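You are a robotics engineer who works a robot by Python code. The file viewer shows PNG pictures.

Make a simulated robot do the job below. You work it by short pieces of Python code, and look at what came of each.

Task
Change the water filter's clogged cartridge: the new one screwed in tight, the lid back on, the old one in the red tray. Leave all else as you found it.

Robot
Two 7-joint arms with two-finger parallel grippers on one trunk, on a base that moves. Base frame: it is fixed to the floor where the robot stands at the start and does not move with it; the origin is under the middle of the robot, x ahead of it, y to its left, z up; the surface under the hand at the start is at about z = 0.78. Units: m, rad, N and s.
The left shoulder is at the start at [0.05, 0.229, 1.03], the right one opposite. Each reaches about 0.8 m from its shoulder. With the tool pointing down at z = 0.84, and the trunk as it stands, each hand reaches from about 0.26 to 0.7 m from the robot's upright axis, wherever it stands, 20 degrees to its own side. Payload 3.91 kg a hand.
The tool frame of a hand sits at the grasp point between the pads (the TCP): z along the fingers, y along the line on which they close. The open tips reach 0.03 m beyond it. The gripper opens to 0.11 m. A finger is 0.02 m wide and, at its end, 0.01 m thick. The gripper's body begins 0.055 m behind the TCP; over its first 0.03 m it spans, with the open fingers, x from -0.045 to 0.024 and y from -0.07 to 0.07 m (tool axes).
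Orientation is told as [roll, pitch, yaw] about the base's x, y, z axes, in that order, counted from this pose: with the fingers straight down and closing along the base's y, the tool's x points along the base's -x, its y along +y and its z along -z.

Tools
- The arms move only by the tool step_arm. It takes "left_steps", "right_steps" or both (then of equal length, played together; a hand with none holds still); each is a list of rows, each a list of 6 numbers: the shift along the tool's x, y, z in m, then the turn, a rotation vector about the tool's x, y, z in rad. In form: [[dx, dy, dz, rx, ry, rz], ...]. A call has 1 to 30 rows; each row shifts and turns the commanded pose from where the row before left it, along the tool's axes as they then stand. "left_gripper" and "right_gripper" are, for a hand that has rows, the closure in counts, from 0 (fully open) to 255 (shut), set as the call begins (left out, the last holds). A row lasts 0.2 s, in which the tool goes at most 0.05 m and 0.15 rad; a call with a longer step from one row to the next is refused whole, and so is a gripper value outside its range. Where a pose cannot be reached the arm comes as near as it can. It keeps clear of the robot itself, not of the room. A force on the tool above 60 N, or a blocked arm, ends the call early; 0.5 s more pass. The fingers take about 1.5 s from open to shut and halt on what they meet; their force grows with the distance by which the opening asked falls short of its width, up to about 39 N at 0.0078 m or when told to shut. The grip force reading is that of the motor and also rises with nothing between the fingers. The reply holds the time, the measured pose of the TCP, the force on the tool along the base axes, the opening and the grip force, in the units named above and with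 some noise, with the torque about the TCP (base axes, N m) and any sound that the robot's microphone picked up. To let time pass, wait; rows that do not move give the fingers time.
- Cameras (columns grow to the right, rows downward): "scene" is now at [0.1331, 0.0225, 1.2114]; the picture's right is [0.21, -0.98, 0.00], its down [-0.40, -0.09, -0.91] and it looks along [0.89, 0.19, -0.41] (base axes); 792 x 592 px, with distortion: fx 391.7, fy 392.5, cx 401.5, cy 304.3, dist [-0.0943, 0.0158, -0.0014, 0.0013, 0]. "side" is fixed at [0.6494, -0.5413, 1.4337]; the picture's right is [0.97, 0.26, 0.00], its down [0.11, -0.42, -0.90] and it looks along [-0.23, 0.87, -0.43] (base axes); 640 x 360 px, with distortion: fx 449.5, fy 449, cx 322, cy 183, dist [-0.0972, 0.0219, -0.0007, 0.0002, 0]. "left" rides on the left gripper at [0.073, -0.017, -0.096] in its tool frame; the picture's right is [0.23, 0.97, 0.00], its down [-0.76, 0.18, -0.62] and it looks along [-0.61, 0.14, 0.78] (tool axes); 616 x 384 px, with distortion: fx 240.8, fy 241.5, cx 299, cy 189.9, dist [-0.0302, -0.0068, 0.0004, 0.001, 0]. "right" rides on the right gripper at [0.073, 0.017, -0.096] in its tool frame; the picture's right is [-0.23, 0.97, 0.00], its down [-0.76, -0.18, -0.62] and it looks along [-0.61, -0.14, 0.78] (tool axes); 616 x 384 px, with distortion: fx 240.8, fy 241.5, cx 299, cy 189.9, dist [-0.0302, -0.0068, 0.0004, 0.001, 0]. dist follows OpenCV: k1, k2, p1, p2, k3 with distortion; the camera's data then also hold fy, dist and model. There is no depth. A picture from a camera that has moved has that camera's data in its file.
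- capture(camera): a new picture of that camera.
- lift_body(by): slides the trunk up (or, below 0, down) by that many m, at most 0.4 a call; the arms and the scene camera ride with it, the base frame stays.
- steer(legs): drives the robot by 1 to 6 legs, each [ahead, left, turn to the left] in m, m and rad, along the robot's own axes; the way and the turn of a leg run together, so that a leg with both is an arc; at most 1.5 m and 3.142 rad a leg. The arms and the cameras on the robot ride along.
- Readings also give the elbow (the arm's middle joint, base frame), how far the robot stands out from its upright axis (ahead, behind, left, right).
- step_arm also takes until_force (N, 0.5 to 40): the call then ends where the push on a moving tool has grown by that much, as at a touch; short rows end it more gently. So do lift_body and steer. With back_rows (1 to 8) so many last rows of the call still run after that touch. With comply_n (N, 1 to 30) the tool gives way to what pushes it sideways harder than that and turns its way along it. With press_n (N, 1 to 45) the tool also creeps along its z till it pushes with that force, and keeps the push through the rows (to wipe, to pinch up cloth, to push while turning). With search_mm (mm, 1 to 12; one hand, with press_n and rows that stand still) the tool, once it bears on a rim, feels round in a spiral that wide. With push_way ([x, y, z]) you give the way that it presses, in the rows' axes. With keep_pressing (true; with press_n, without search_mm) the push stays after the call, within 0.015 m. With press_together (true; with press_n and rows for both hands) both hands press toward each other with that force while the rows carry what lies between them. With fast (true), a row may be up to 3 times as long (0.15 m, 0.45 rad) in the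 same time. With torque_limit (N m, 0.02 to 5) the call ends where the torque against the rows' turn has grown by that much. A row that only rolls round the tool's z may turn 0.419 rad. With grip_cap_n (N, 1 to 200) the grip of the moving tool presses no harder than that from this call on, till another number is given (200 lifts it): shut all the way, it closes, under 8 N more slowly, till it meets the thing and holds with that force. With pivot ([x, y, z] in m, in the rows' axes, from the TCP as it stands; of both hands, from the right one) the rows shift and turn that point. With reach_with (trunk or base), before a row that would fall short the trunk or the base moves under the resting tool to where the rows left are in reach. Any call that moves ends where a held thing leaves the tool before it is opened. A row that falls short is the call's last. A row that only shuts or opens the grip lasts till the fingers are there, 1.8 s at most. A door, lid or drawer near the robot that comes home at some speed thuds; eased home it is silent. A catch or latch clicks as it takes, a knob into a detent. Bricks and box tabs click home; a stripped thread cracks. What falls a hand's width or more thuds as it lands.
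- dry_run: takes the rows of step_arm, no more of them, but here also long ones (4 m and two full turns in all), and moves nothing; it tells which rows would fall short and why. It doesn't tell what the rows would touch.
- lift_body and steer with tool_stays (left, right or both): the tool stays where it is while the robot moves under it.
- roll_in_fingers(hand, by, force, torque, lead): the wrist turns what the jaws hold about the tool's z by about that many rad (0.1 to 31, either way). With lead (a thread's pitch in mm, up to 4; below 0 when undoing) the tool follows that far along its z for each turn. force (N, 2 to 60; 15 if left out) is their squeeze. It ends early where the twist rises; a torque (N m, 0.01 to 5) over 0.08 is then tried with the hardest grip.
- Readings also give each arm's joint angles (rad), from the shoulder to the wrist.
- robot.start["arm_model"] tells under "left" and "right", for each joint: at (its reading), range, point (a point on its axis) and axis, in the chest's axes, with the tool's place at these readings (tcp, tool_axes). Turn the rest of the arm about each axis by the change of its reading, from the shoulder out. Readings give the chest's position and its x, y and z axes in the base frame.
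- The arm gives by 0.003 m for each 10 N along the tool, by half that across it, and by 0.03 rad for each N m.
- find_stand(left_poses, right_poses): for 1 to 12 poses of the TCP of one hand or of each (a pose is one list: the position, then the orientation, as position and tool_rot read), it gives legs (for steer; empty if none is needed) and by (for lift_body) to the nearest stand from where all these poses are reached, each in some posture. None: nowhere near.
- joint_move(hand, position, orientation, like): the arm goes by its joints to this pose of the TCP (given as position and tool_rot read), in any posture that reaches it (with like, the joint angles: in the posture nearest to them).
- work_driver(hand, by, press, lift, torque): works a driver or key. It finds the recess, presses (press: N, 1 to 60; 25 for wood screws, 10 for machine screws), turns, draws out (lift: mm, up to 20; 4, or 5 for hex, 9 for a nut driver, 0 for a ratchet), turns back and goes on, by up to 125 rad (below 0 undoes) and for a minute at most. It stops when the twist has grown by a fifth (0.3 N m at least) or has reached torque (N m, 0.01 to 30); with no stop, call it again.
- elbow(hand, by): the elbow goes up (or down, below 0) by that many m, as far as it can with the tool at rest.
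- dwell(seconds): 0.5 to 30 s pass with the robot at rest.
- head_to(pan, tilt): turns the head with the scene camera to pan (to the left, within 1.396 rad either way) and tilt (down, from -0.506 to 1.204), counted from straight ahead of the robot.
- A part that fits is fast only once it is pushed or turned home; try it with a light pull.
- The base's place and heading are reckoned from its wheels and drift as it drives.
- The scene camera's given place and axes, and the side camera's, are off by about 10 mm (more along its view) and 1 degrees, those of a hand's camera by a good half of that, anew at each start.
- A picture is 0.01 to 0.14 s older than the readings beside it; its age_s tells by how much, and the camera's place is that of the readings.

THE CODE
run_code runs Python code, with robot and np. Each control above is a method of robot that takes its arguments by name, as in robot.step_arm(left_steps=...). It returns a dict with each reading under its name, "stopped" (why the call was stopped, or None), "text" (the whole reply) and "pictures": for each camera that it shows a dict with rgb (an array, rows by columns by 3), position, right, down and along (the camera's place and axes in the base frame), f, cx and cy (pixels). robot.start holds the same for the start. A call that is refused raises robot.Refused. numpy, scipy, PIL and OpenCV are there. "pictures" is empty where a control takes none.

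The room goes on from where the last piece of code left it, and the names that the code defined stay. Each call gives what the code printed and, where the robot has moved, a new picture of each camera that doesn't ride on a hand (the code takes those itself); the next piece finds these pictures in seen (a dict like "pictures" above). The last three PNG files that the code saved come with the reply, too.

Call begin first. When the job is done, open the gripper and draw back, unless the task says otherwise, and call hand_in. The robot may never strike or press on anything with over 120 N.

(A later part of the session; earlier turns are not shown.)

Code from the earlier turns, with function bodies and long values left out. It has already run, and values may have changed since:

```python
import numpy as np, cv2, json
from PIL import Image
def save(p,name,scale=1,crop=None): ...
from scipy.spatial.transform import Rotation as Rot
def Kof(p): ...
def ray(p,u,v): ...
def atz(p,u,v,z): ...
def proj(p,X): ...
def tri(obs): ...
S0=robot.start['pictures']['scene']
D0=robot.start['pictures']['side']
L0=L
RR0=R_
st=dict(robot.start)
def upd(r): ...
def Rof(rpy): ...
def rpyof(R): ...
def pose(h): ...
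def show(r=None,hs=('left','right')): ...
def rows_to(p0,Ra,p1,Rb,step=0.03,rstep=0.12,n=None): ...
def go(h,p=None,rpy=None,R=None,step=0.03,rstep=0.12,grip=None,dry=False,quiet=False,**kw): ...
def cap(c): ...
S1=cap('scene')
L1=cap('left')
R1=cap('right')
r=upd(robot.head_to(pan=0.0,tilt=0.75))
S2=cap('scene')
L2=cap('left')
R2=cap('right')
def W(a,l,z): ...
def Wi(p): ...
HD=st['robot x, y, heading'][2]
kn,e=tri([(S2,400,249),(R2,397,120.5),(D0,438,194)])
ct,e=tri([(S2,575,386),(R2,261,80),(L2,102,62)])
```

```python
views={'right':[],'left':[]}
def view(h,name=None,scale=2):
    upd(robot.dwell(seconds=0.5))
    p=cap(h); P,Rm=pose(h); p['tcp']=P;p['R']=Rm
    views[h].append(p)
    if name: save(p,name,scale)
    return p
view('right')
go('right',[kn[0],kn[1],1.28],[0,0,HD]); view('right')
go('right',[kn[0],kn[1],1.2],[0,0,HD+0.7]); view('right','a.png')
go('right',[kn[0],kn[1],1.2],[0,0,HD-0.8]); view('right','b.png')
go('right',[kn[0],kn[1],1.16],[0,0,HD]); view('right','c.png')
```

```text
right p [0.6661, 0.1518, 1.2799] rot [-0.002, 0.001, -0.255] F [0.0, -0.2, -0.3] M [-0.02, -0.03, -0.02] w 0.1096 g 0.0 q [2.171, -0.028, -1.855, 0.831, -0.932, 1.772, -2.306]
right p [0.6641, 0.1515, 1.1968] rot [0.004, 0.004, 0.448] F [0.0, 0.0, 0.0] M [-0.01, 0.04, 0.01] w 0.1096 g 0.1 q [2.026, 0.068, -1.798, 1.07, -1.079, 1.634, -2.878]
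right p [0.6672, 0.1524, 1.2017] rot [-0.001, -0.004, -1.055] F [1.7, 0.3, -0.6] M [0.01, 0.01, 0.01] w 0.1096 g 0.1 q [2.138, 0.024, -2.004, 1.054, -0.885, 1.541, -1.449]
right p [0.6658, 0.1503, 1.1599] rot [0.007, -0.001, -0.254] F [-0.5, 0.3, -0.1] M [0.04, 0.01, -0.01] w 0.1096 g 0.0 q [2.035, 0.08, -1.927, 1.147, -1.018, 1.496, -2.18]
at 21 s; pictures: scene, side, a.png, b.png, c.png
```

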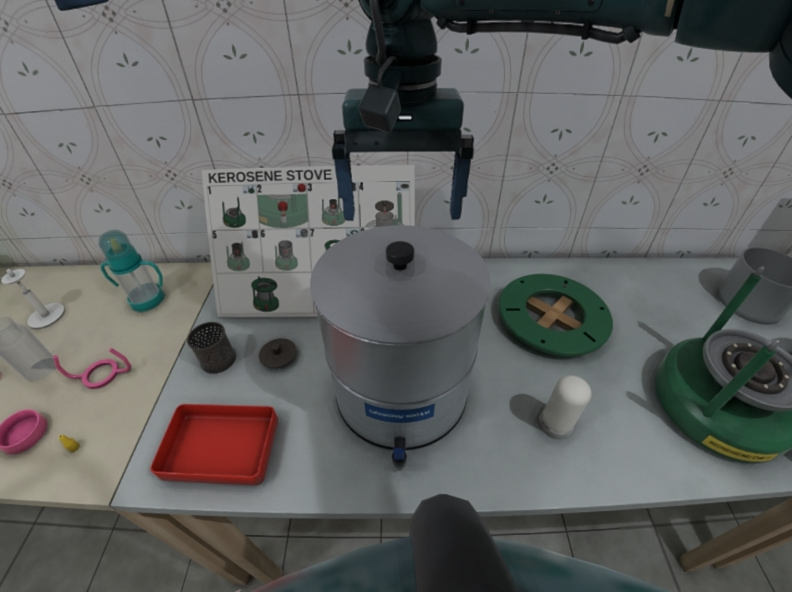

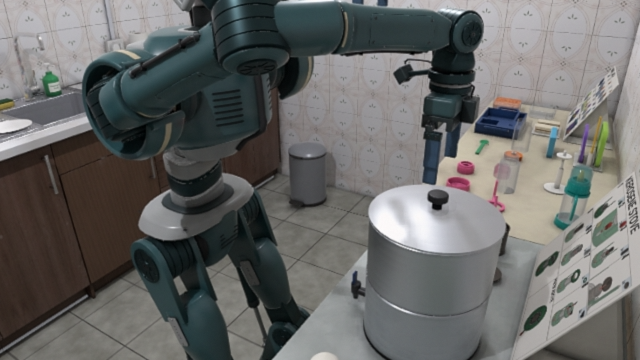

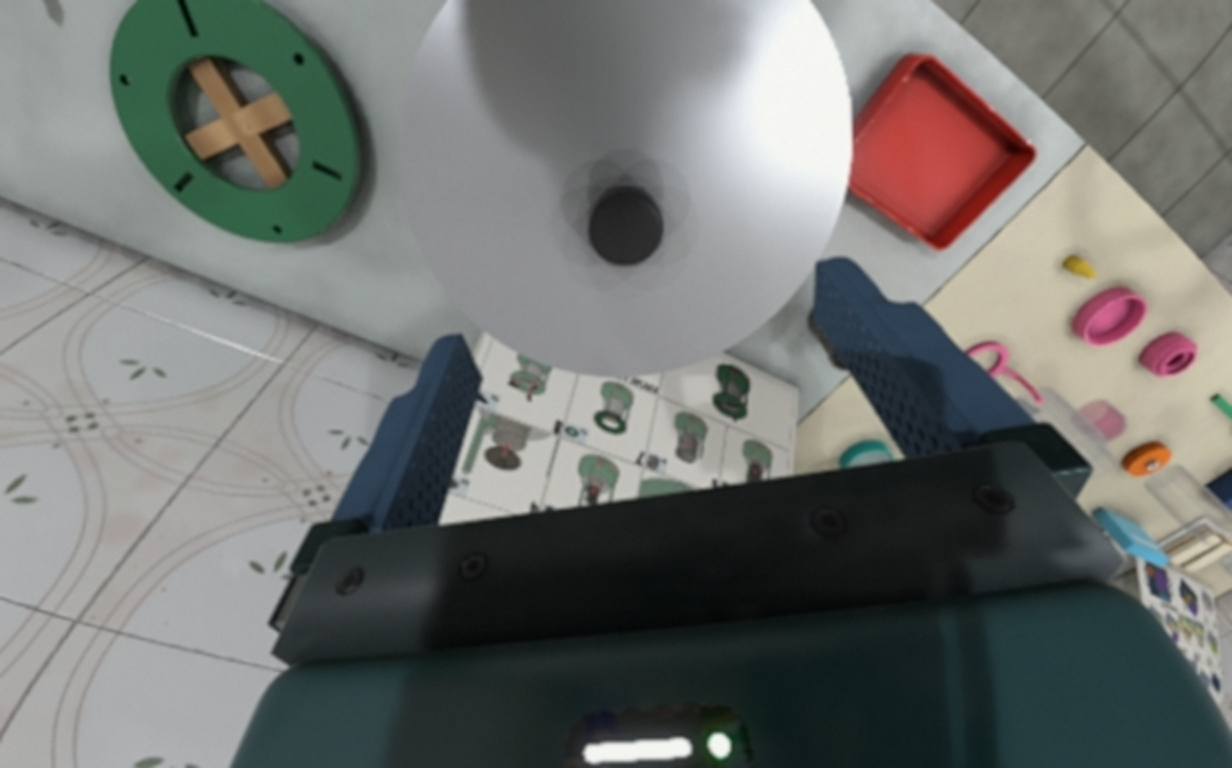

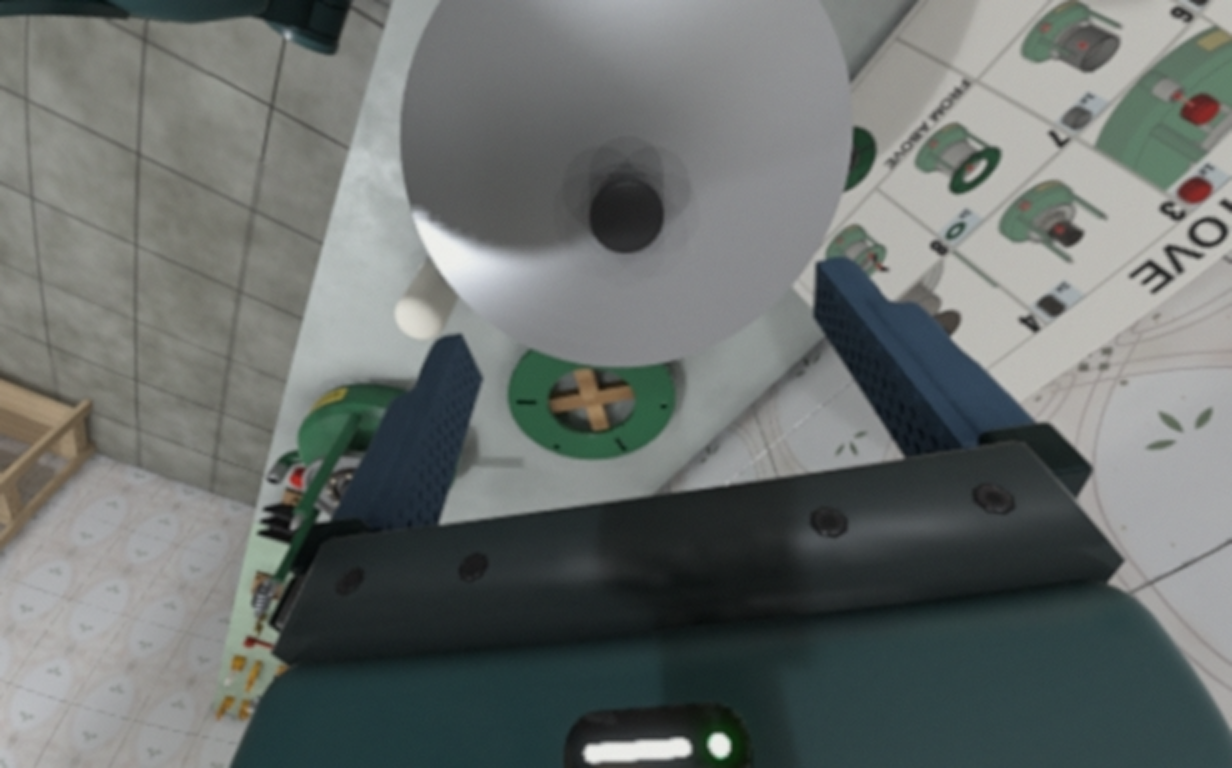

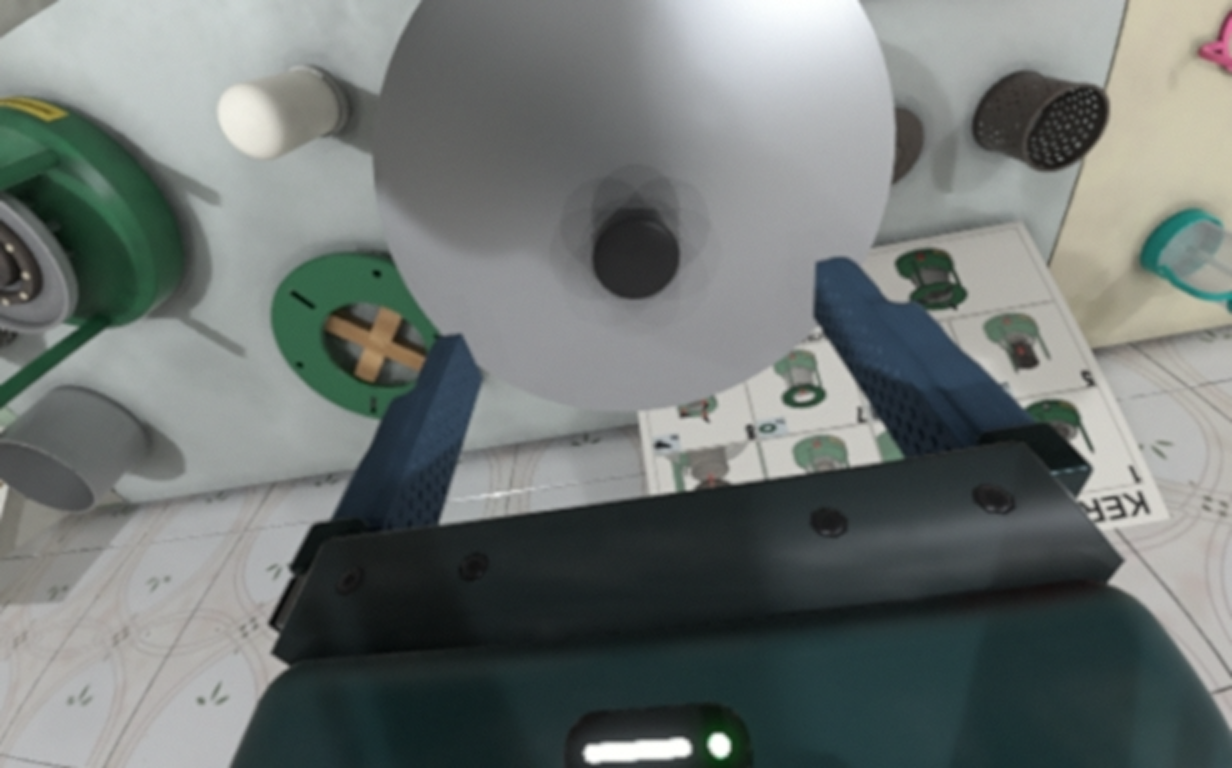

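```python
from scipy.optimize import least_squares
def gmask(h):
    m=np.full((384,616),255,np.uint8)
    if h=='right': poly=[(90,384),(130,300),(150,255),(195,190),(220,160),(245,165),(247,195),(228,255),(440,222),(400,160),(402,124),(430,122),(465,150),(510,208),(550,215),(568,285),(600,384)]
    else: poly=[(0,384),(0,340),(22,270),(75,205),(150,138),(195,115),(213,120),(213,165),(172,232),(412,265),(380,190),(398,160),(420,170),(500,275),(555,355),(570,384)]
    cv2.fillPoly(m,[np.array(poly,np.int32)],0); return m
sift=cv2.SIFT_create(contrastThreshold=0.015)
def feats(p,h):
    g=cv2.cvtColor(p['rgb'],cv2.COLOR_RGB2GRAY); g2=cv2.resize(g,None,fx=2,fy=2,interpolation=cv2.INTER_CUBIC)
    k,d=sift.detectAndCompute(g2,cv2.resize(gmask(h),None,fx=2,fy=2))
    return (np.array([x.pt for x in k])-0.25+0.5)/2-0.5,d
def camc(p,c):
    q=dict(p); M=np.array([p['right'],p['down'],p['along']]).T
    M=M@Rot.from_rotvec(c[3:6]).as_matrix()
    q['position']=np.array(p['position'])+np.array([p['right'],p['down'],p['along']]).T@c[:3]
    q['right'],q['down'],q['along']=M.T; return q
def norm_pts(p,uv):
    n=cv2.undistortPointsIter(np.array(uv,float).reshape(-1,1,2),Kof(p),np.array(p['dist'],float),None,None,(3,100,1e-9))[:,0]
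    d=np.c_[n,np.ones(len(n))]; return d/np.linalg.norm(d,axis=1)[:,None]
def matches(vs,h):
    F=[feats(p,h) for p in vs]; bf=cv2.BFMatcher(); out=[]
    for i in range(len(vs)):
        for j in range(i+1,len(vs)):
            if np.linalg.norm(vs[i]['position']-vs[j]['position'])<0.03: continue
            mm=[a for a,b in bf.knnMatch(F[i][1],F[j][1],k=2) if a.distance<0.75*b.distance]
            if len(mm)<5: continue
            a=norm_pts(vs[i],F[i][0][[m.queryIdx for m in mm]]);b=norm_pts(vs[j],F[j][0][[m.trainIdx for m in mm]])
            out.append((i,j,a,b))
    return out
def epi(vs,ms,c,dp=None):
    cs=[camc(p,c) for p in vs]
    if dp is not None: cs=[camc(p,d) for p,d in zip(cs,dp.reshape(-1,6))]
    res=[]
    for i,j,a,b in ms:
        A=a@np.array([cs[i]['right'],cs[i]['down'],cs[i]['along']]);B=b@np.array([cs[j]['right'],cs[j]['down'],cs[j]['along']])
        t=cs[j]['position']-cs[i]['position'];t=t/np.linalg.norm(t)
        n1=np.cross(t,A);n2=np.cross(t,B)
        res.append(np.sum(n1*B,1)/np.sqrt(np.sum(n1**2,1)+np.sum(n2**2,1)+1e-9)*240)
    return res
def calib(h,vs=None):
    vs=vs or views[h]; ms=matches(vs,h)
    r0=epi(vs,ms,np.zeros(6))
    ms=[(i,j,a[abs(r)<6],b[abs(r)<6]) for (i,j,a,b),r in zip(ms,r0)]
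    print([(i,j,len(a)) for i,j,a,b in ms])
    n=len(vs)
    def f(x):
        e=np.concatenate(epi(vs,ms,x[:6],x[6:]))
        e=np.sign(e)*np.sqrt(np.log1p((e/0.5)**2))
        return np.r_[e,x[:3]/0.005,x[3:6]/0.01,(x[6:].reshape(-1,6)/[.0005,.0005,.0005,.001,.001,.001]).ravel()]
    s=least_squares(f,np.zeros(6+6*n),x_scale=0.001)
    cov=np.linalg.inv(s.jac.T@s.jac)
    print('c',s.x[:6],'sd',np.sqrt(np.diag(cov))[:6],'med res',np.median(abs(np.concatenate(epi(vs,ms,s.x[:6],s.x[6:])))),'before',np.median(abs(np.concatenate(epi(vs,ms,np.zeros(6))))))
    print(s.x[6:].reshape(-1,6))
    return s.x[:6]
C={}
C['right']=calib('right')
def darkblob(p,X,rad=40,thr=75):
    u,v=proj(p,X)[0]; g=cv2.cvtColor(p['rgb'],cv2.COLOR_RGB2GRAY)
    n,lab,stt,cen=cv2.connectedComponentsWithStats((g<thr).astype(np.uint8))
    k=lab[int(v),int(u)]; return cen[k],stt[k]
obs=[]
for p in views['right']:
    c,s_=darkblob(p,kn); print(c,s_); obs.append((p,*c))
print(tri(obs)); print(tri([(camc(p,C['right']),u,v) for p,u,v in obs]))
```

```text
[(0, 1, 167), (0, 2, 39), (0, 3, 27), (0, 4, 44), (1, 2, 70), (1, 3, 97), (1, 4, 151), (2, 3, 48), (2, 4, 44), (3, 4, 48)]
c [-0.0102 -0.0069 -0.0053 -0.0046 -0.0026 -0.0064] sd [0.001  0.0032 0.004  0.0018 0.0026 0.0036] med res 0.1650114370781927 before 0.7772189972171144
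[[-0.     -0.0001 -0.      0.0008 -0.0004  0.0015]
 [ 0.0001 -0.0001 -0.0001 -0.0006  0.0002 -0.0002]
 [-0.0002 -0.0001 -0.0002  0.0003 -0.0005  0.0003]
 [-0.0002 -0.0002  0.     -0.     -0.0001 -0.0009]
 [ 0.0003  0.0004  0.0001 -0.0006  0.0008 -0.0007]]
[395.9154 119.3837] [386 110  21  20 331]
[311.3052  85.2893] [297  67  29  35 757]
[311.548  111.0362] [ 294   88   37   45 1272]
[310.3982 103.5047] [ 287   81   45   46 1474]
[316.1456 124.1197] [ 296   97   44   52 1738]
(array([0.6723, 0.1598, 1.082 ]), [0.0015483890262367535, 0.0030857350340557097, 0.006876295243133053, 0.0067962164082349475, 0.00242938920342842])
(array([0.6668, 0.1531, 1.0663]), [0.001922508852019269, 0.0006273921127500662, 0.0010756378651256087, 0.0006258059011724582, 0.0016858526572972594])
at 21 s; pictures: none, as the robot has not moved
```

```python
def overlay(p,curves,name,scale=3,crop=None,cols=None):
    im=cv2.resize(p['rgb'],None,fx=scale,fy=scale,interpolation=cv2.INTER_CUBIC).copy()
    cols=cols or [(255,0,0),(0,255,0),(255,255,0),(0,255,255),(255,0,255),(255,128,0)]
    for k,cv in enumerate(curves):
        q,X=cv if isinstance(cv,tuple) else (p,cv)
        uv=(proj(q,X)+0.5)*scale-0.5
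        for a in uv:
            if np.all(abs(a)<1e4): cv2.circle(im,(int(round(a[0])),int(round(a[1]))),1 if len(uv)>12 else 3,cols[k%len(cols)],-1)
    if crop: im=im[crop[1]*scale:crop[3]*scale,crop[0]*scale:crop[2]*scale]
    Image.fromarray(im).save(name)
def circ(c,r,n=48):
    t=np.linspace(0,2*np.pi,n,endpoint=False); return np.array(c)+r*np.c_[np.cos(t),np.sin(t),0*t]
def tips(p,w=0.11):
    X=np.array([[x,s*(w/2+t),0.03] for x in(-0.01,0.01) for s in(-1,1) for t in (0,0.01)])
    return p['tcp']+X@p['R'].T
p=views['right'][3]
overlay(p,[(p,tips(p)),(camc(p,C['right']),tips(p))],'a.png',4,(180,60,480,220))
obs=[]
for p in views['right']:
    c,s_=darkblob(p,kn,thr=55); print(c,s_); obs.append((p,*c))
print(tri(obs)); print(tri([(camc(p,C['right']),u,v) for p,u,v in obs]))
```

```text
[395.8134 119.3556] [387 110  19  19 284]
[311.606   86.5309] [299  71  27  31 599]
[311.7394 112.1945] [ 295   93   35   39 1090]
[312.2723 106.1632] [ 295   87   36   39 1109]
[316.614  126.3867] [ 297  104   42   45 1443]
(array([0.6733, 0.1595, 1.083 ]), [0.001930085629984328, 0.003278410235648726, 0.007467771513539944, 0.008347653090592924, 0.002187115805370623])
(array([0.668 , 0.1527, 1.0669]), [0.0007975175558245515, 0.0007003142824448977, 0.0008121560303706752, 0.0011310669731587266, 0.0012327583495810247])
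at 21 s; pictures: a.png
```

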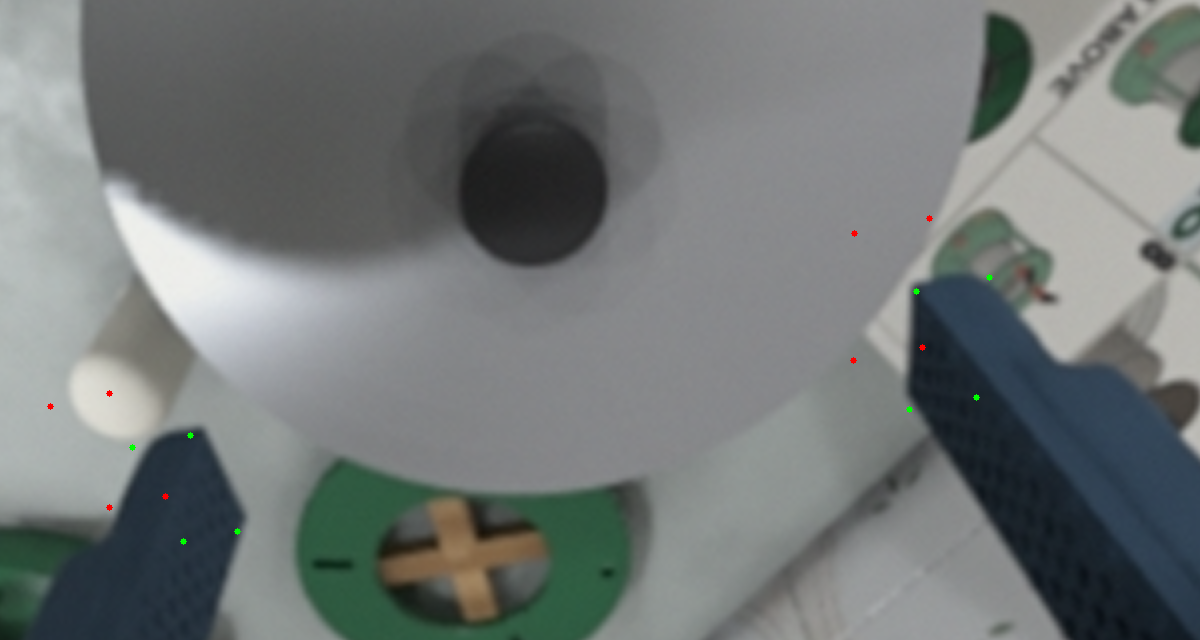

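```python
def grip(h,val,n=1,**kw):
    r=upd(robot.step_arm(**{h+'_steps':[[0]*6]*n,h+'_gripper':val},**kw)); show(r,(h,)); return r
go('right',[0.668,0.153,1.145],[0,0,HD])
grip('right',255,2)
p=view('right','a.png')
r=go('right',[0.668,0.153,1.085],[0,0,HD],step=0.003,until_force=2.0)
print(r['text'])
zt=st['right_position'][2]
go('right',[0.668,0.153,zt+0.025],[0,0,HD])
```

```text
right p [0.666, 0.1521, 1.146] rot [-0.005, 0.0, -0.257] F [-0.4, -0.3, 0.6] M [-0.01, 0.0, 0.01] w 0.1096 g 0.0 q [2.012, 0.068, -1.937, 1.152, -1.035, 1.477, -2.166]
right p [0.6659, 0.1522, 1.146] rot [-0.005, 0.0, -0.257] F [-0.6, -0.5, 0.2] M [-0.02, -0.03, 0.0] w 0.0 g 27.2 q [2.012, 0.07, -1.937, 1.152, -1.035, 1.477, -2.166]
STOPPED: stopped in row 13 (right hand): the force on the tool changed by as much as was asked; the commanded pose now lies on the row's line, as far along as the tool got
right p [0.6681, 0.1549, 1.1137] rot [-0.005, 0.0, -0.257] F [-0.4, -0.9, 0.4] M [0.0, -0.01, 0.01] w 0.0 g 27.9 q [1.962, 0.066, -1.955, 1.175, -1.072, 1.422, -2.147]
time: 27.4
left_position: [0.5012, 0.3842, 1.3885]
left_tool_rot: [0.001, -0.001, -0.253]
left_force: [-1.2, 0.4, -0.9]
left_moment: [0.01, -0.01, -0.01]
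left_gripper_width: 0.1101
left_grip_force: 0.1
left_joint angles: [-0.216, 2.487, 1.021, 1.707, -0.543, 1.861, -2.236]
left_elbow: [0.3788, 0.6389, 1.4765]
right_position: [0.6681, 0.1549, 1.1137]
right_tool_rot: [-0.005, 0.0, -0.257]
right_force: [-0.4, -0.9, 0.4]
right_moment: [0.0, -0.01, 0.01]
right_gripper_width: 0.0
right_grip_force: 27.9
right_joint angles: [1.962, 0.066, -1.955, 1.175, -1.072, 1.422, -2.147]
right_elbow: [0.436, -0.0317, 1.34]
right joints allow a turn about the tool's z of: [5.411, -0.873]
trunk travel left (down, up): [-0.448, 0.055]
robot x, y, heading: [0.1666, 0.278, -0.255]
stands out: [0.565, 0.295, 0.477, 0.302]
chest position: [0.1653, 0.2766, 1.2279]
chest axes: [[0.9678, -0.2516, 0.0001], [0.2516, 0.9678, 0.0001], [-0.0001, 0.0, 1.0]]
head pan, tilt: [0.0, 0.749]
stopped in row 13 (right hand): the force on the tool changed by as much as was asked; the commanded pose now lies on the row's line, as far along as the tool got
right p [0.6682, 0.1516, 1.1377] rot [0.005, -0.001, -0.258] F [-0.7, 0.7, 0.3] M [0.0, -0.01, 0.0] w 0.0 g 27.8 q [1.991, 0.075, -1.927, 1.155, -1.052, 1.466, -2.162]
at 28 s; pictures: scene, side, a.png
```

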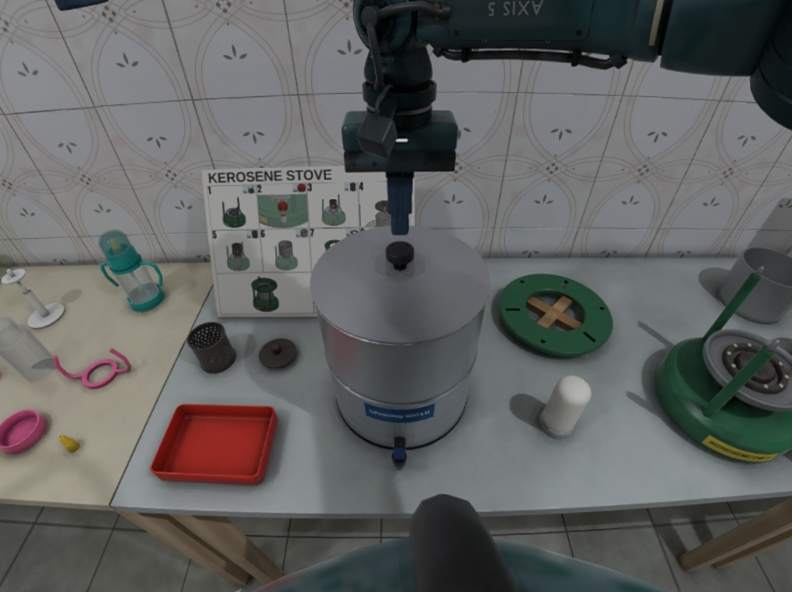

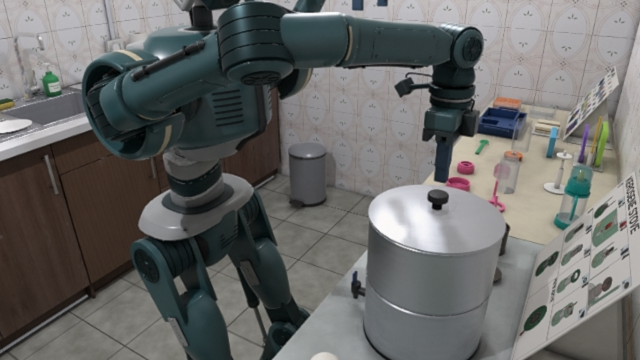

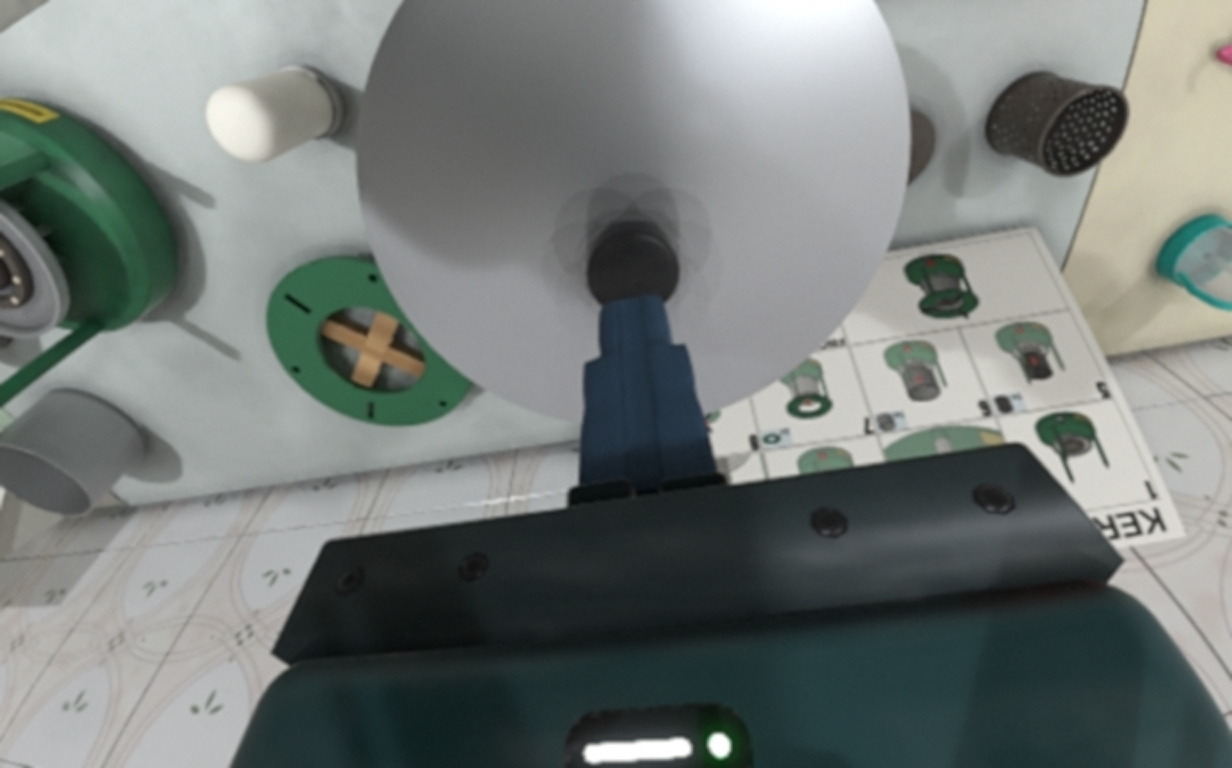

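```python
cmd={}
def sync(h): cmd[h]=pose(h)
sync('left');sync('right')
def go(h,p=None,rpy=None,R=None,step=0.03,rstep=0.12,grip=None,dry=False,quiet=False,hold=0,**kw):
    p0,Ra=cmd[h]
    p=p0 if p is None else np.array(p,float)
    Rb=R if R is not None else (Ra if rpy is None else Rof(rpy))
    rows=rows_to(p0,Ra,p,Rb,step,rstep); n=len(rows)
    if dry:
        r=robot.dry_run(**{h+'_steps':rows_to(p0,Ra,p,Rb,n=min(n,30))}); print(r['text']); return r
    rows+= [[0]*6]*hold
    for i in range(0,len(rows),30):
        a={h+'_steps':rows[i:i+30]}
        if grip is not None: a[h+'_gripper']=grip
        r=upd(robot.step_arm(**a,**kw))
        if r['stopped']: break
    if r['stopped'] or 'press_n' in kw or 'comply_n' in kw:
        pm,Rm=pose(h); d=p-p0
        if np.linalg.norm(d)>1e-6 and np.allclose(Ra,Rb,atol=1e-6) and 'comply_n' not in kw and 'press_n' not in kw:
            d=d/np.linalg.norm(d); cmd[h]=(p0+d*((pm-p0)@d),Ra)
        else: cmd[h]=(pm,Rm)
    else: cmd[h]=(p,Rb)
    if not quiet or r['stopped']: show(r,(h,))
    extra=[l for l in r['text'].split('\n') if any(w in l for w in('sound','heard','short','click','thud'))]
    if extra: print(extra)
    return r
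def rel(h,d,**kw): return go(h,cmd[h][0]+np.array(d,float),**kw)
cmd['right']=(np.array([0.668,0.153,1.138]),Rof([0.002,-0.0005,-0.257]))
r=go('right',[0.668,0.153,1.09],step=0.002,until_force=4.0)
r=upd(robot.dwell(seconds=0.5));show(r,('right',))
Sx=cap('scene');Dx=cap('side');save(Sx,'a.png',6,(340,190,460,300));save(Dx,'b.png',6,(380,140,500,240))
rel('right',[0,0,0.03])
```

```text
STOPPED: stopped in row 15 (right hand): the force on the tool changed by as much as was asked; the commanded pose now lies on the row's line, as far along as the tool got
right p [0.6677, 0.1513, 1.114] rot [0.003, -0.001, -0.258] F [0.6, 0.3, 0.2] M [-0.03, -0.01, 0.0] w 0.0 g 27.6 q [1.955, 0.08, -1.943, 1.183, -1.084, 1.422, -2.147]
right p [0.6678, 0.1513, 1.114] rot [0.003, -0.001, -0.258] F [0.8, 0.2, 0.2] M [0.03, 0.01, -0.02] w 0.0 g 27.4 q [1.955, 0.082, -1.943, 1.183, -1.084, 1.422, -2.147]
right p [0.6677, 0.1519, 1.1441] rot [0.003, -0.001, -0.258] F [0.5, 0.8, 0.2] M [0.0, 0.0, -0.03] w 0.0 g 28.6 q [1.991, 0.075, -1.909, 1.145, -1.061, 1.485, -2.162]
at 33 s; pictures: scene, side, a.png, b.png
```

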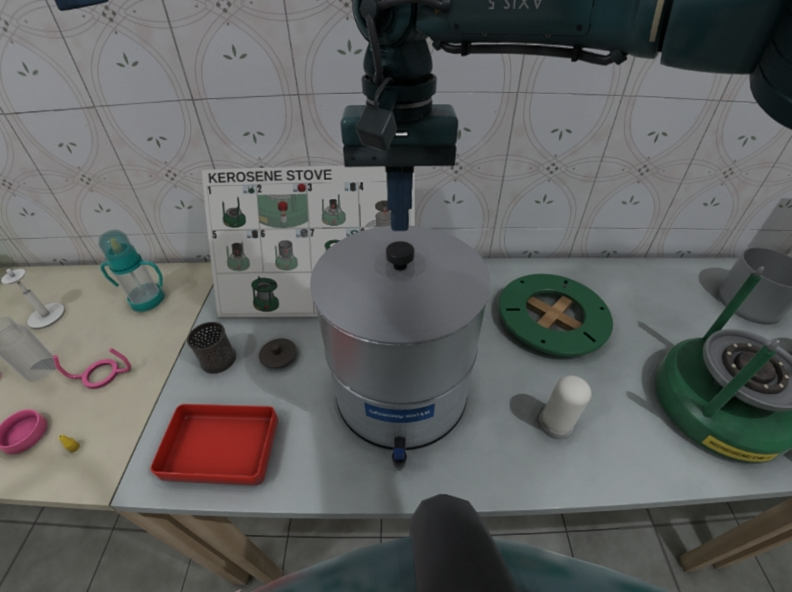

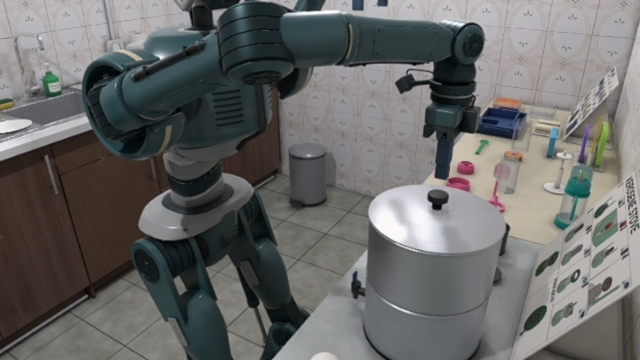

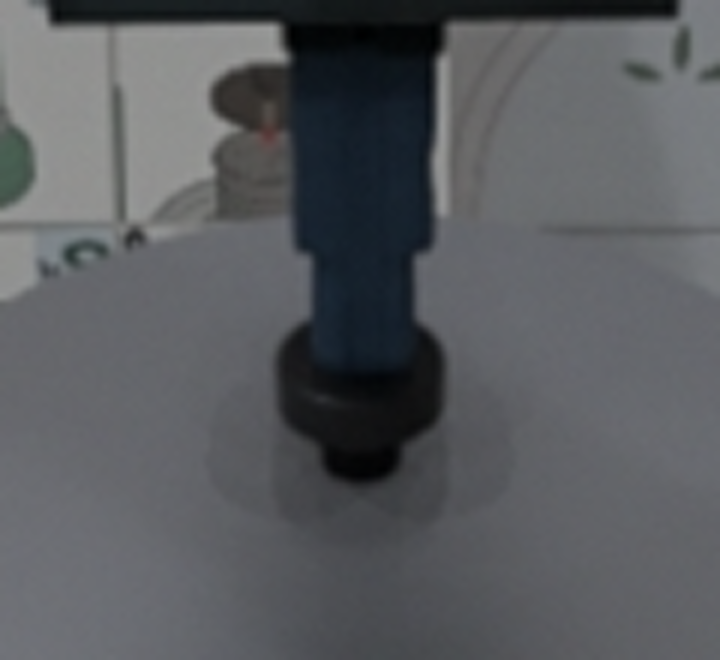

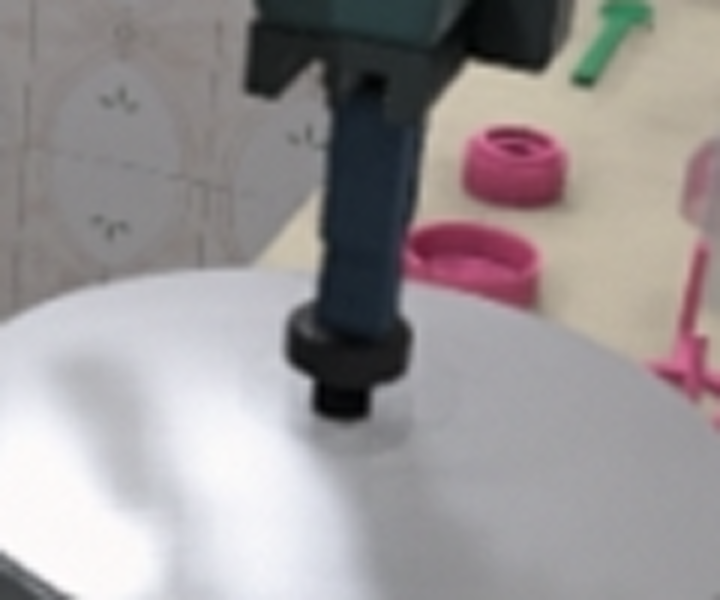

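```python
AM=robot.start['arm_model']
def fk(h,q):
    m=AM[h]; T=np.eye(4); pts=[]
    for i in range(7):
        a=np.array(m['axis'][i]);a=a/np.linalg.norm(a);p=np.array(m['point'][i])
        pts.append((T@np.r_[p,1])[:3])
        Rm=Rot.from_rotvec(a*(q[i]-m['at'][i])).as_matrix();Ti=np.eye(4);Ti[:3,:3]=Rm;Ti[:3,3]=p-Rm@p;T=T@Ti
    return (T@np.r_[m['tcp'],1])[:3],T[:3,:3]@np.array(m['tool_axes']).T,np.array(pts)
print(fk('left',[2.398,0.468,-1.63,1.354,-0.876,2.011,-2.115]))
print(fk('right',[2.398,0.468,-1.63,1.354,-0.876,2.011,-2.115]))
rel('right',[0,0,0.08],grip=0)
r=upd(robot.steer(legs=[[0.0,-0.07,0]]));print(r['text'])
sync('left');sync('right');HD=st['robot x, y, heading'][2]
```

```text
(array([0.3954, 0.1318, 0.1588]), array([[-1.    , -0.0018, -0.0005],
       [-0.0018,  1.    , -0.0001],
       [ 0.0005, -0.0001, -1.    ]]), array([[0.05  , 0.1646, 0.    ],
       [0.05  , 0.229 , 0.    ],
       [0.1062, 0.271 , 0.0611],
       [0.2442, 0.3511, 0.2095],
       [0.2996, 0.2895, 0.2619],
       [0.3955, 0.1318, 0.3488],
       [0.3955, 0.1318, 0.2938]]))
(array([ 0.3955, -0.1318,  0.1589]), array([[-1.    ,  0.002 , -0.0006],
       [ 0.002 ,  1.    ,  0.0001],
       [ 0.0006,  0.0001, -1.    ]]), array([[ 0.05  , -0.1646,  0.    ],
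       [ 0.05  , -0.229 ,  0.    ],
       [ 0.1062, -0.271 ,  0.0611],
       [ 0.2442, -0.351 ,  0.2094],
       [ 0.2997, -0.2894,  0.2619],
       [ 0.3956, -0.1318,  0.3489],
       [ 0.3955, -0.1318,  0.2939]]))
right p [0.6678, 0.1524, 1.2263] rot [0.008, -0.001, -0.253] F [1.1, -0.3, 1.3] M [0.03, -0.03, -0.03] w 0.0722 g 2.0 q [2.086, 0.038, -1.831, 0.997, -1.012, 1.658, -2.227]
time: 35.4
left_position: [0.4827, 0.3139, 1.3891]
left_tool_rot: [0.002, -0.001, -0.255]
left_force: [0.6, -0.8, 0.0]
left_moment: [0.0, 0.01, -0.04]
left_gripper_width: 0.1101
left_grip_force: 0.1
left_joint angles: [-0.216, 2.489, 1.021, 1.707, -0.543, 1.861, -2.236]
left_elbow: [0.3596, 0.5705, 1.4773]
right_position: [0.6485, 0.0805, 1.2251]
right_tool_rot: [0.01, -0.001, -0.253]
right_force: [0.2, -0.8, 0.1]
right_moment: [0.04, 0.01, 0.01]
right_gripper_width: 0.1097
right_grip_force: 0.0
right_joint angles: [2.086, 0.04, -1.831, 0.998, -1.012, 1.658, -2.227]
right_elbow: [0.402, -0.0901, 1.3774]
trunk travel left (down, up): [-0.448, 0.055]
robot x, y, heading: [0.1475, 0.2089, -0.253]
stands out: [0.565, 0.295, 0.475, 0.295]
chest position: [0.1468, 0.2064, 1.2283]
chest axes: [[0.9675, -0.253, 0.0], [0.253, 0.9675, 0.0017], [-0.0004, -0.0017, 1.0]]
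head pan, tilt: [0.0, 0.749]
at 35 s; pictures: scene, side
```

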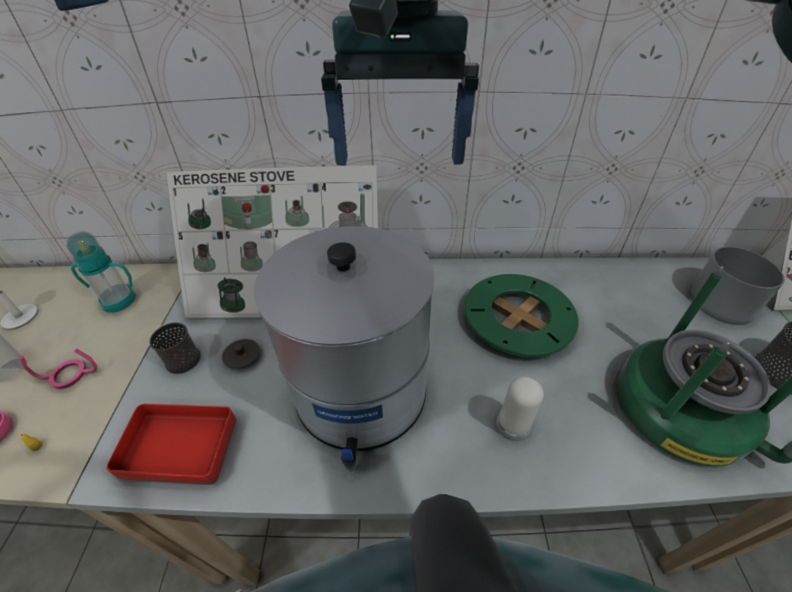

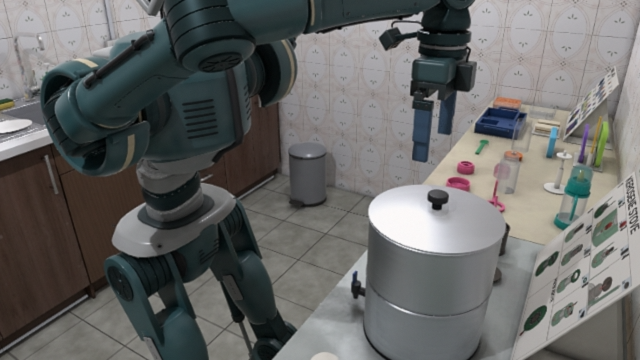

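```python
go('right',W(0.45,-0.2,1.28),[0,0,HD])
r=upd(robot.joint_move(hand='left',position=list(W(0.40,0.32,1.36)),orientation=[0,0,HD],like=[2.3,0.7,-1.6,1.35,-0.9,1.9,-1.9]))
print(r['text']); cmd['left']=(W(0.40,0.32,1.36),Rof([0,0,HD]))
view('left','a.png')
```

```text
right p [0.5319, -0.0939, 1.2803] rot [0.001, 0.001, -0.253] F [0.4, 0.4, -0.6] M [0.03, 0.0, 0.0] w 0.1097 g 0.1 q [2.293, 0.66, -1.834, 1.527, -1.014, 1.791, -2.29]
Traceback (most recent call last):
  File "code13", line 3, in <module>
    r=upd(robot.joint_move(hand='left',position=list(W(0.40,0.32,1.36)),orientation=[0,0,HD],like=[2.3,0.7,-1.6,1.35,-0.9,1.9,-1.9]))
          ~~~~~~~~~~~~~~~~^^^^^^^^^^^^^^^^^^^^^^^^^^^^^^^^^^^^^^^^^^^^^^^^^^^^^^^^^^^^^^^^^^^^^^^^^^^^^^^^^^^^^^^^^^^^^^^^^^^^^^^^^^
Refused: it found no way there; nothing moved
at 37 s; pictures: scene, side
```

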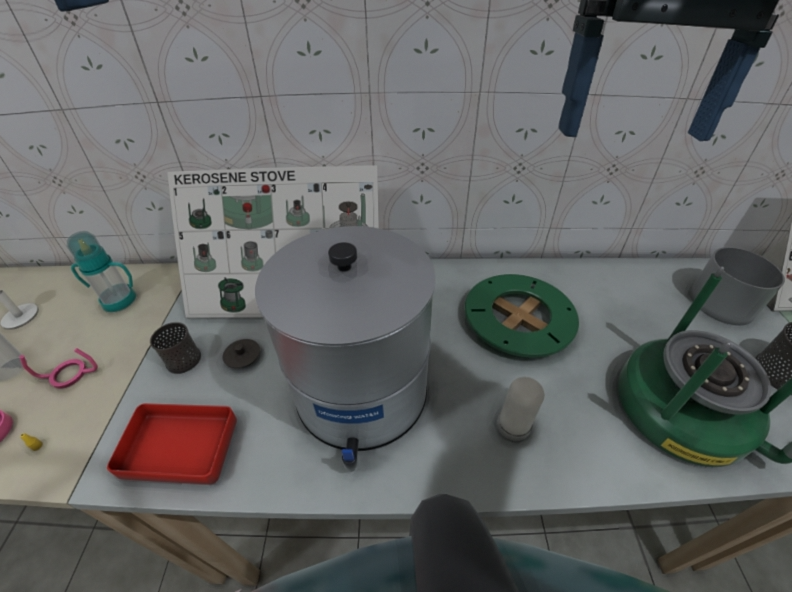

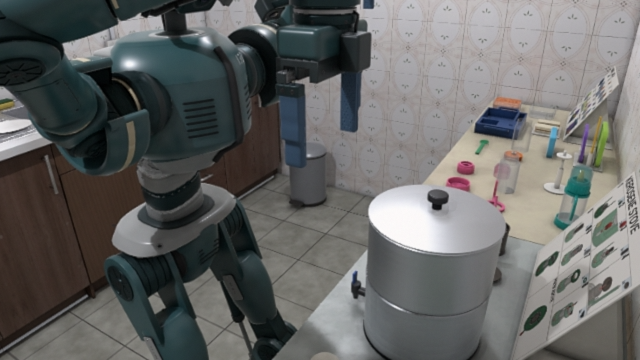

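```python
sync('left')
go('left',W(0.28,0.45,1.2),[0,0,HD],dry=True)
go('left',W(0.28,0.45,1.2),[0,0,HD])
print(Wi(st['left_elbow']))
def ik(h,p,Rm,q0,w=0.01):
    m=AM[h];lo,hi=np.array(m['range']).T
    cp=np.array(st['chest position']);CA=np.array(st['chest axes']).T
    pc=CA.T@(np.array(p)-cp);Rc=CA.T@Rm
    def f(q):
        a,b,_=fk(h,q); return np.r_[(a-pc)*10,Rot.from_matrix(b.T@Rc).as_rotvec(),w*(q-q0)]
    s=least_squares(f,np.clip(q0,lo+1e-3,hi-1e-3),bounds=(lo,hi)); return s.x,np.linalg.norm(s.fun[:6]),fk(h,s.x)[2][3]
print(ik('left',W(0.28,0.45,1.2),Rof([0,0,HD]),np.array([2.0,1.2,-1.5,1.6,-0.9,1.7,-2.0])))
```

```text
every row is in reach
left p [0.5306, 0.574, 1.1995] rot [-0.001, -0.003, -0.255] F [0.3, 0.2, 0.4] M [-0.01, -0.03, -0.02] w 0.1101 g 0.0 q [0.808, 1.876, -0.41, 2.028, -1.182, 1.84, -2.808]
[-0.0001  0.5259  1.3018]
(array([ 1.1902,  1.7287, -0.6706,  2.0242, -1.2668,  2.0071, -2.7483]), np.float64(0.0009033306077271603), array([0.0219, 0.5371, 0.0282]))
at 40 s; pictures: scene, side
```

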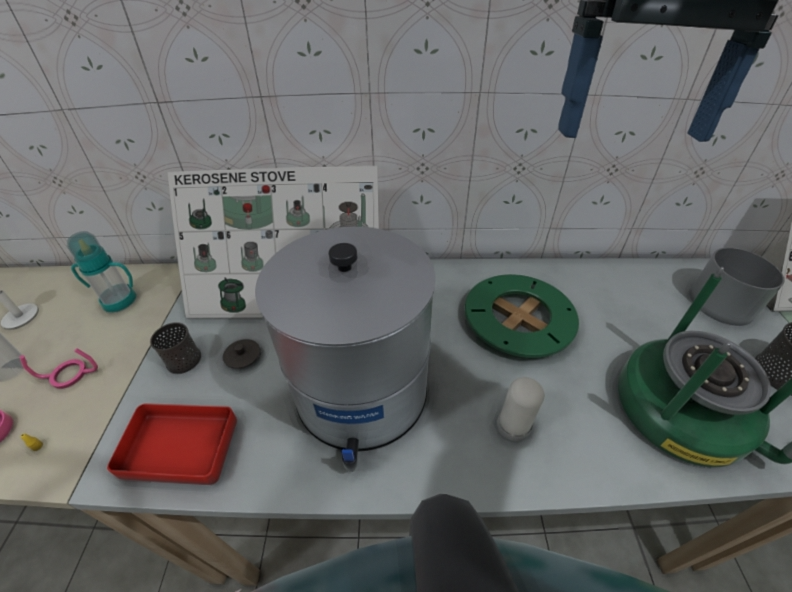

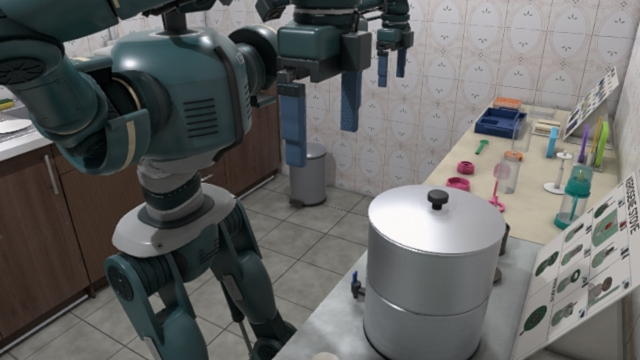

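```python
tp=W(0.40,0.42,1.2)
q,e,el=ik('left',tp,Rof([0,0,HD]),np.array([2.1,1.1,-1.8,1.6,-1.1,1.7,-2.4]));print(q,e,el)
try:
    r=upd(robot.joint_move(hand='left',position=[float(x) for x in tp],orientation=[0,0,HD],like=[float(x) for x in q]))
    show(r); cmd['left']=(tp,Rof([0,0,HD]))
    view('left','a.png')
except robot.Refused as ex: print(ex)
```

```text
[ 2.198   1.3002 -1.8058  1.7136 -1.3497  1.9129 -2.7067] 4.058135407748526e-05 [0.1349 0.5226 0.0559]
left p [0.6394, 0.5159, 1.1988] rot [-0.002, -0.001, -0.249] F [0.5, 0.6, -0.2] M [0.02, 0.0, -0.01] w 0.1101 g 0.0 q [2.185, 1.299, -1.784, 1.709, -1.349, 1.922, -2.704]
right p [0.5321, -0.0936, 1.2807] rot [-0.001, 0.003, -0.253] F [-0.9, 0.0, 0.4] M [0.02, -0.01, 0.02] w 0.1097 g 0.1 q [2.3, 0.654, -1.84, 1.518, -1.009, 1.794, -2.293]
at 44 s; pictures: scene, side, a.png
```

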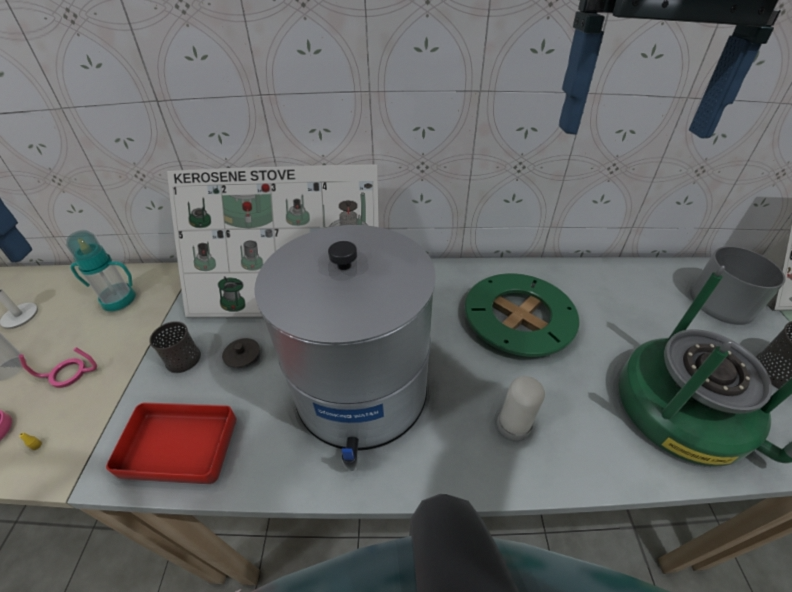

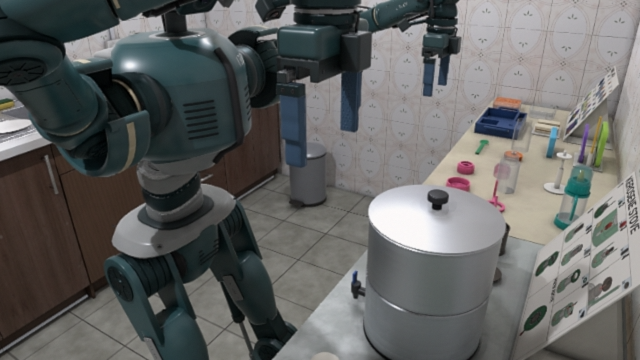

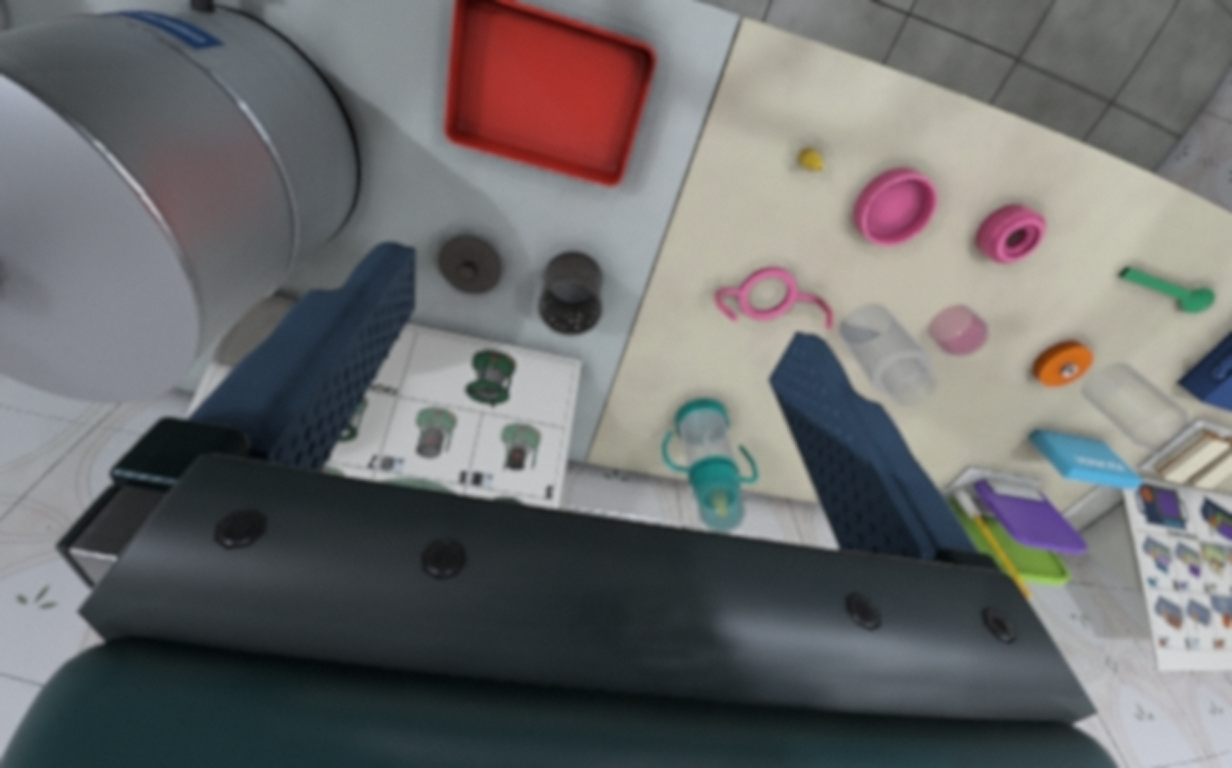

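```python
go('left',W(0.38,0.40,1.03),[0,0,HD],quiet=True); view('left','a.png')
go('left',W(0.44,0.38,1.12),[0,0,HD+0.8],quiet=True); view('left')
go('left',W(0.45,0.30,1.28),[0,0,HD+0.3],quiet=True); view('left')
KN=np.array([0.6655,0.152,1.083])
go('left',[KN[0],KN[1],1.28],[0,0,HD]); view('left')
go('left',[KN[0],KN[1],1.2],[0,0,HD-0.5]); view('left')
go('left',[KN[0],KN[1],1.2],[0,0,HD+0.7]); view('left')
go('left',[KN[0],KN[1],1.2],[0,0,HD+1.8]); view('left','b.png')
go('left',[KN[0],KN[1],1.15],[0,0,HD]); view('left','c.png')
```

```text
left p [0.6685, 0.1502, 1.282] rot [0.003, 0.006, -0.251] F [0.4, -0.3, 0.2] M [0.0, 0.03, 0.02] w 0.1101 g 0.0 q [2.129, 0.22, -1.73, 1.03, -1.08, 1.829, -2.307]
left p [0.6669, 0.1521, 1.2008] rot [-0.001, 0.002, -0.755] F [-0.3, 0.5, 0.0] M [0.03, 0.04, 0.01] w 0.1101 g 0.0 q [2.004, 0.307, -1.731, 1.248, -1.173, 1.679, -2.712]
left p [0.6661, 0.1519, 1.2006] rot [0.005, 0.001, 0.456] F [-0.7, -0.6, -0.4] M [0.01, -0.03, -0.01] w 0.1101 g 0.1 q [2.072, 0.295, -1.85, 1.257, -1.079, 1.616, -1.527]
left p [0.6658, 0.1531, 1.2] rot [0.003, -0.002, 1.552] F [-0.2, -0.1, 0.7] M [0.02, -0.05, 0.02] w 0.1101 g 0.1 q [2.164, 0.262, -2.009, 1.258, -0.948, 1.531, -0.48]
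left p [0.6663, 0.1537, 1.1509] rot [-0.002, -0.002, -0.257] F [0.0, 0.4, -0.9] M [0.0, 0.01, 0.02] w 0.1101 g 0.2 q [1.977, 0.332, -1.836, 1.34, -1.171, 1.541, -2.189]
at 64 s; pictures: scene, side, a.png, b.png, c.png
```

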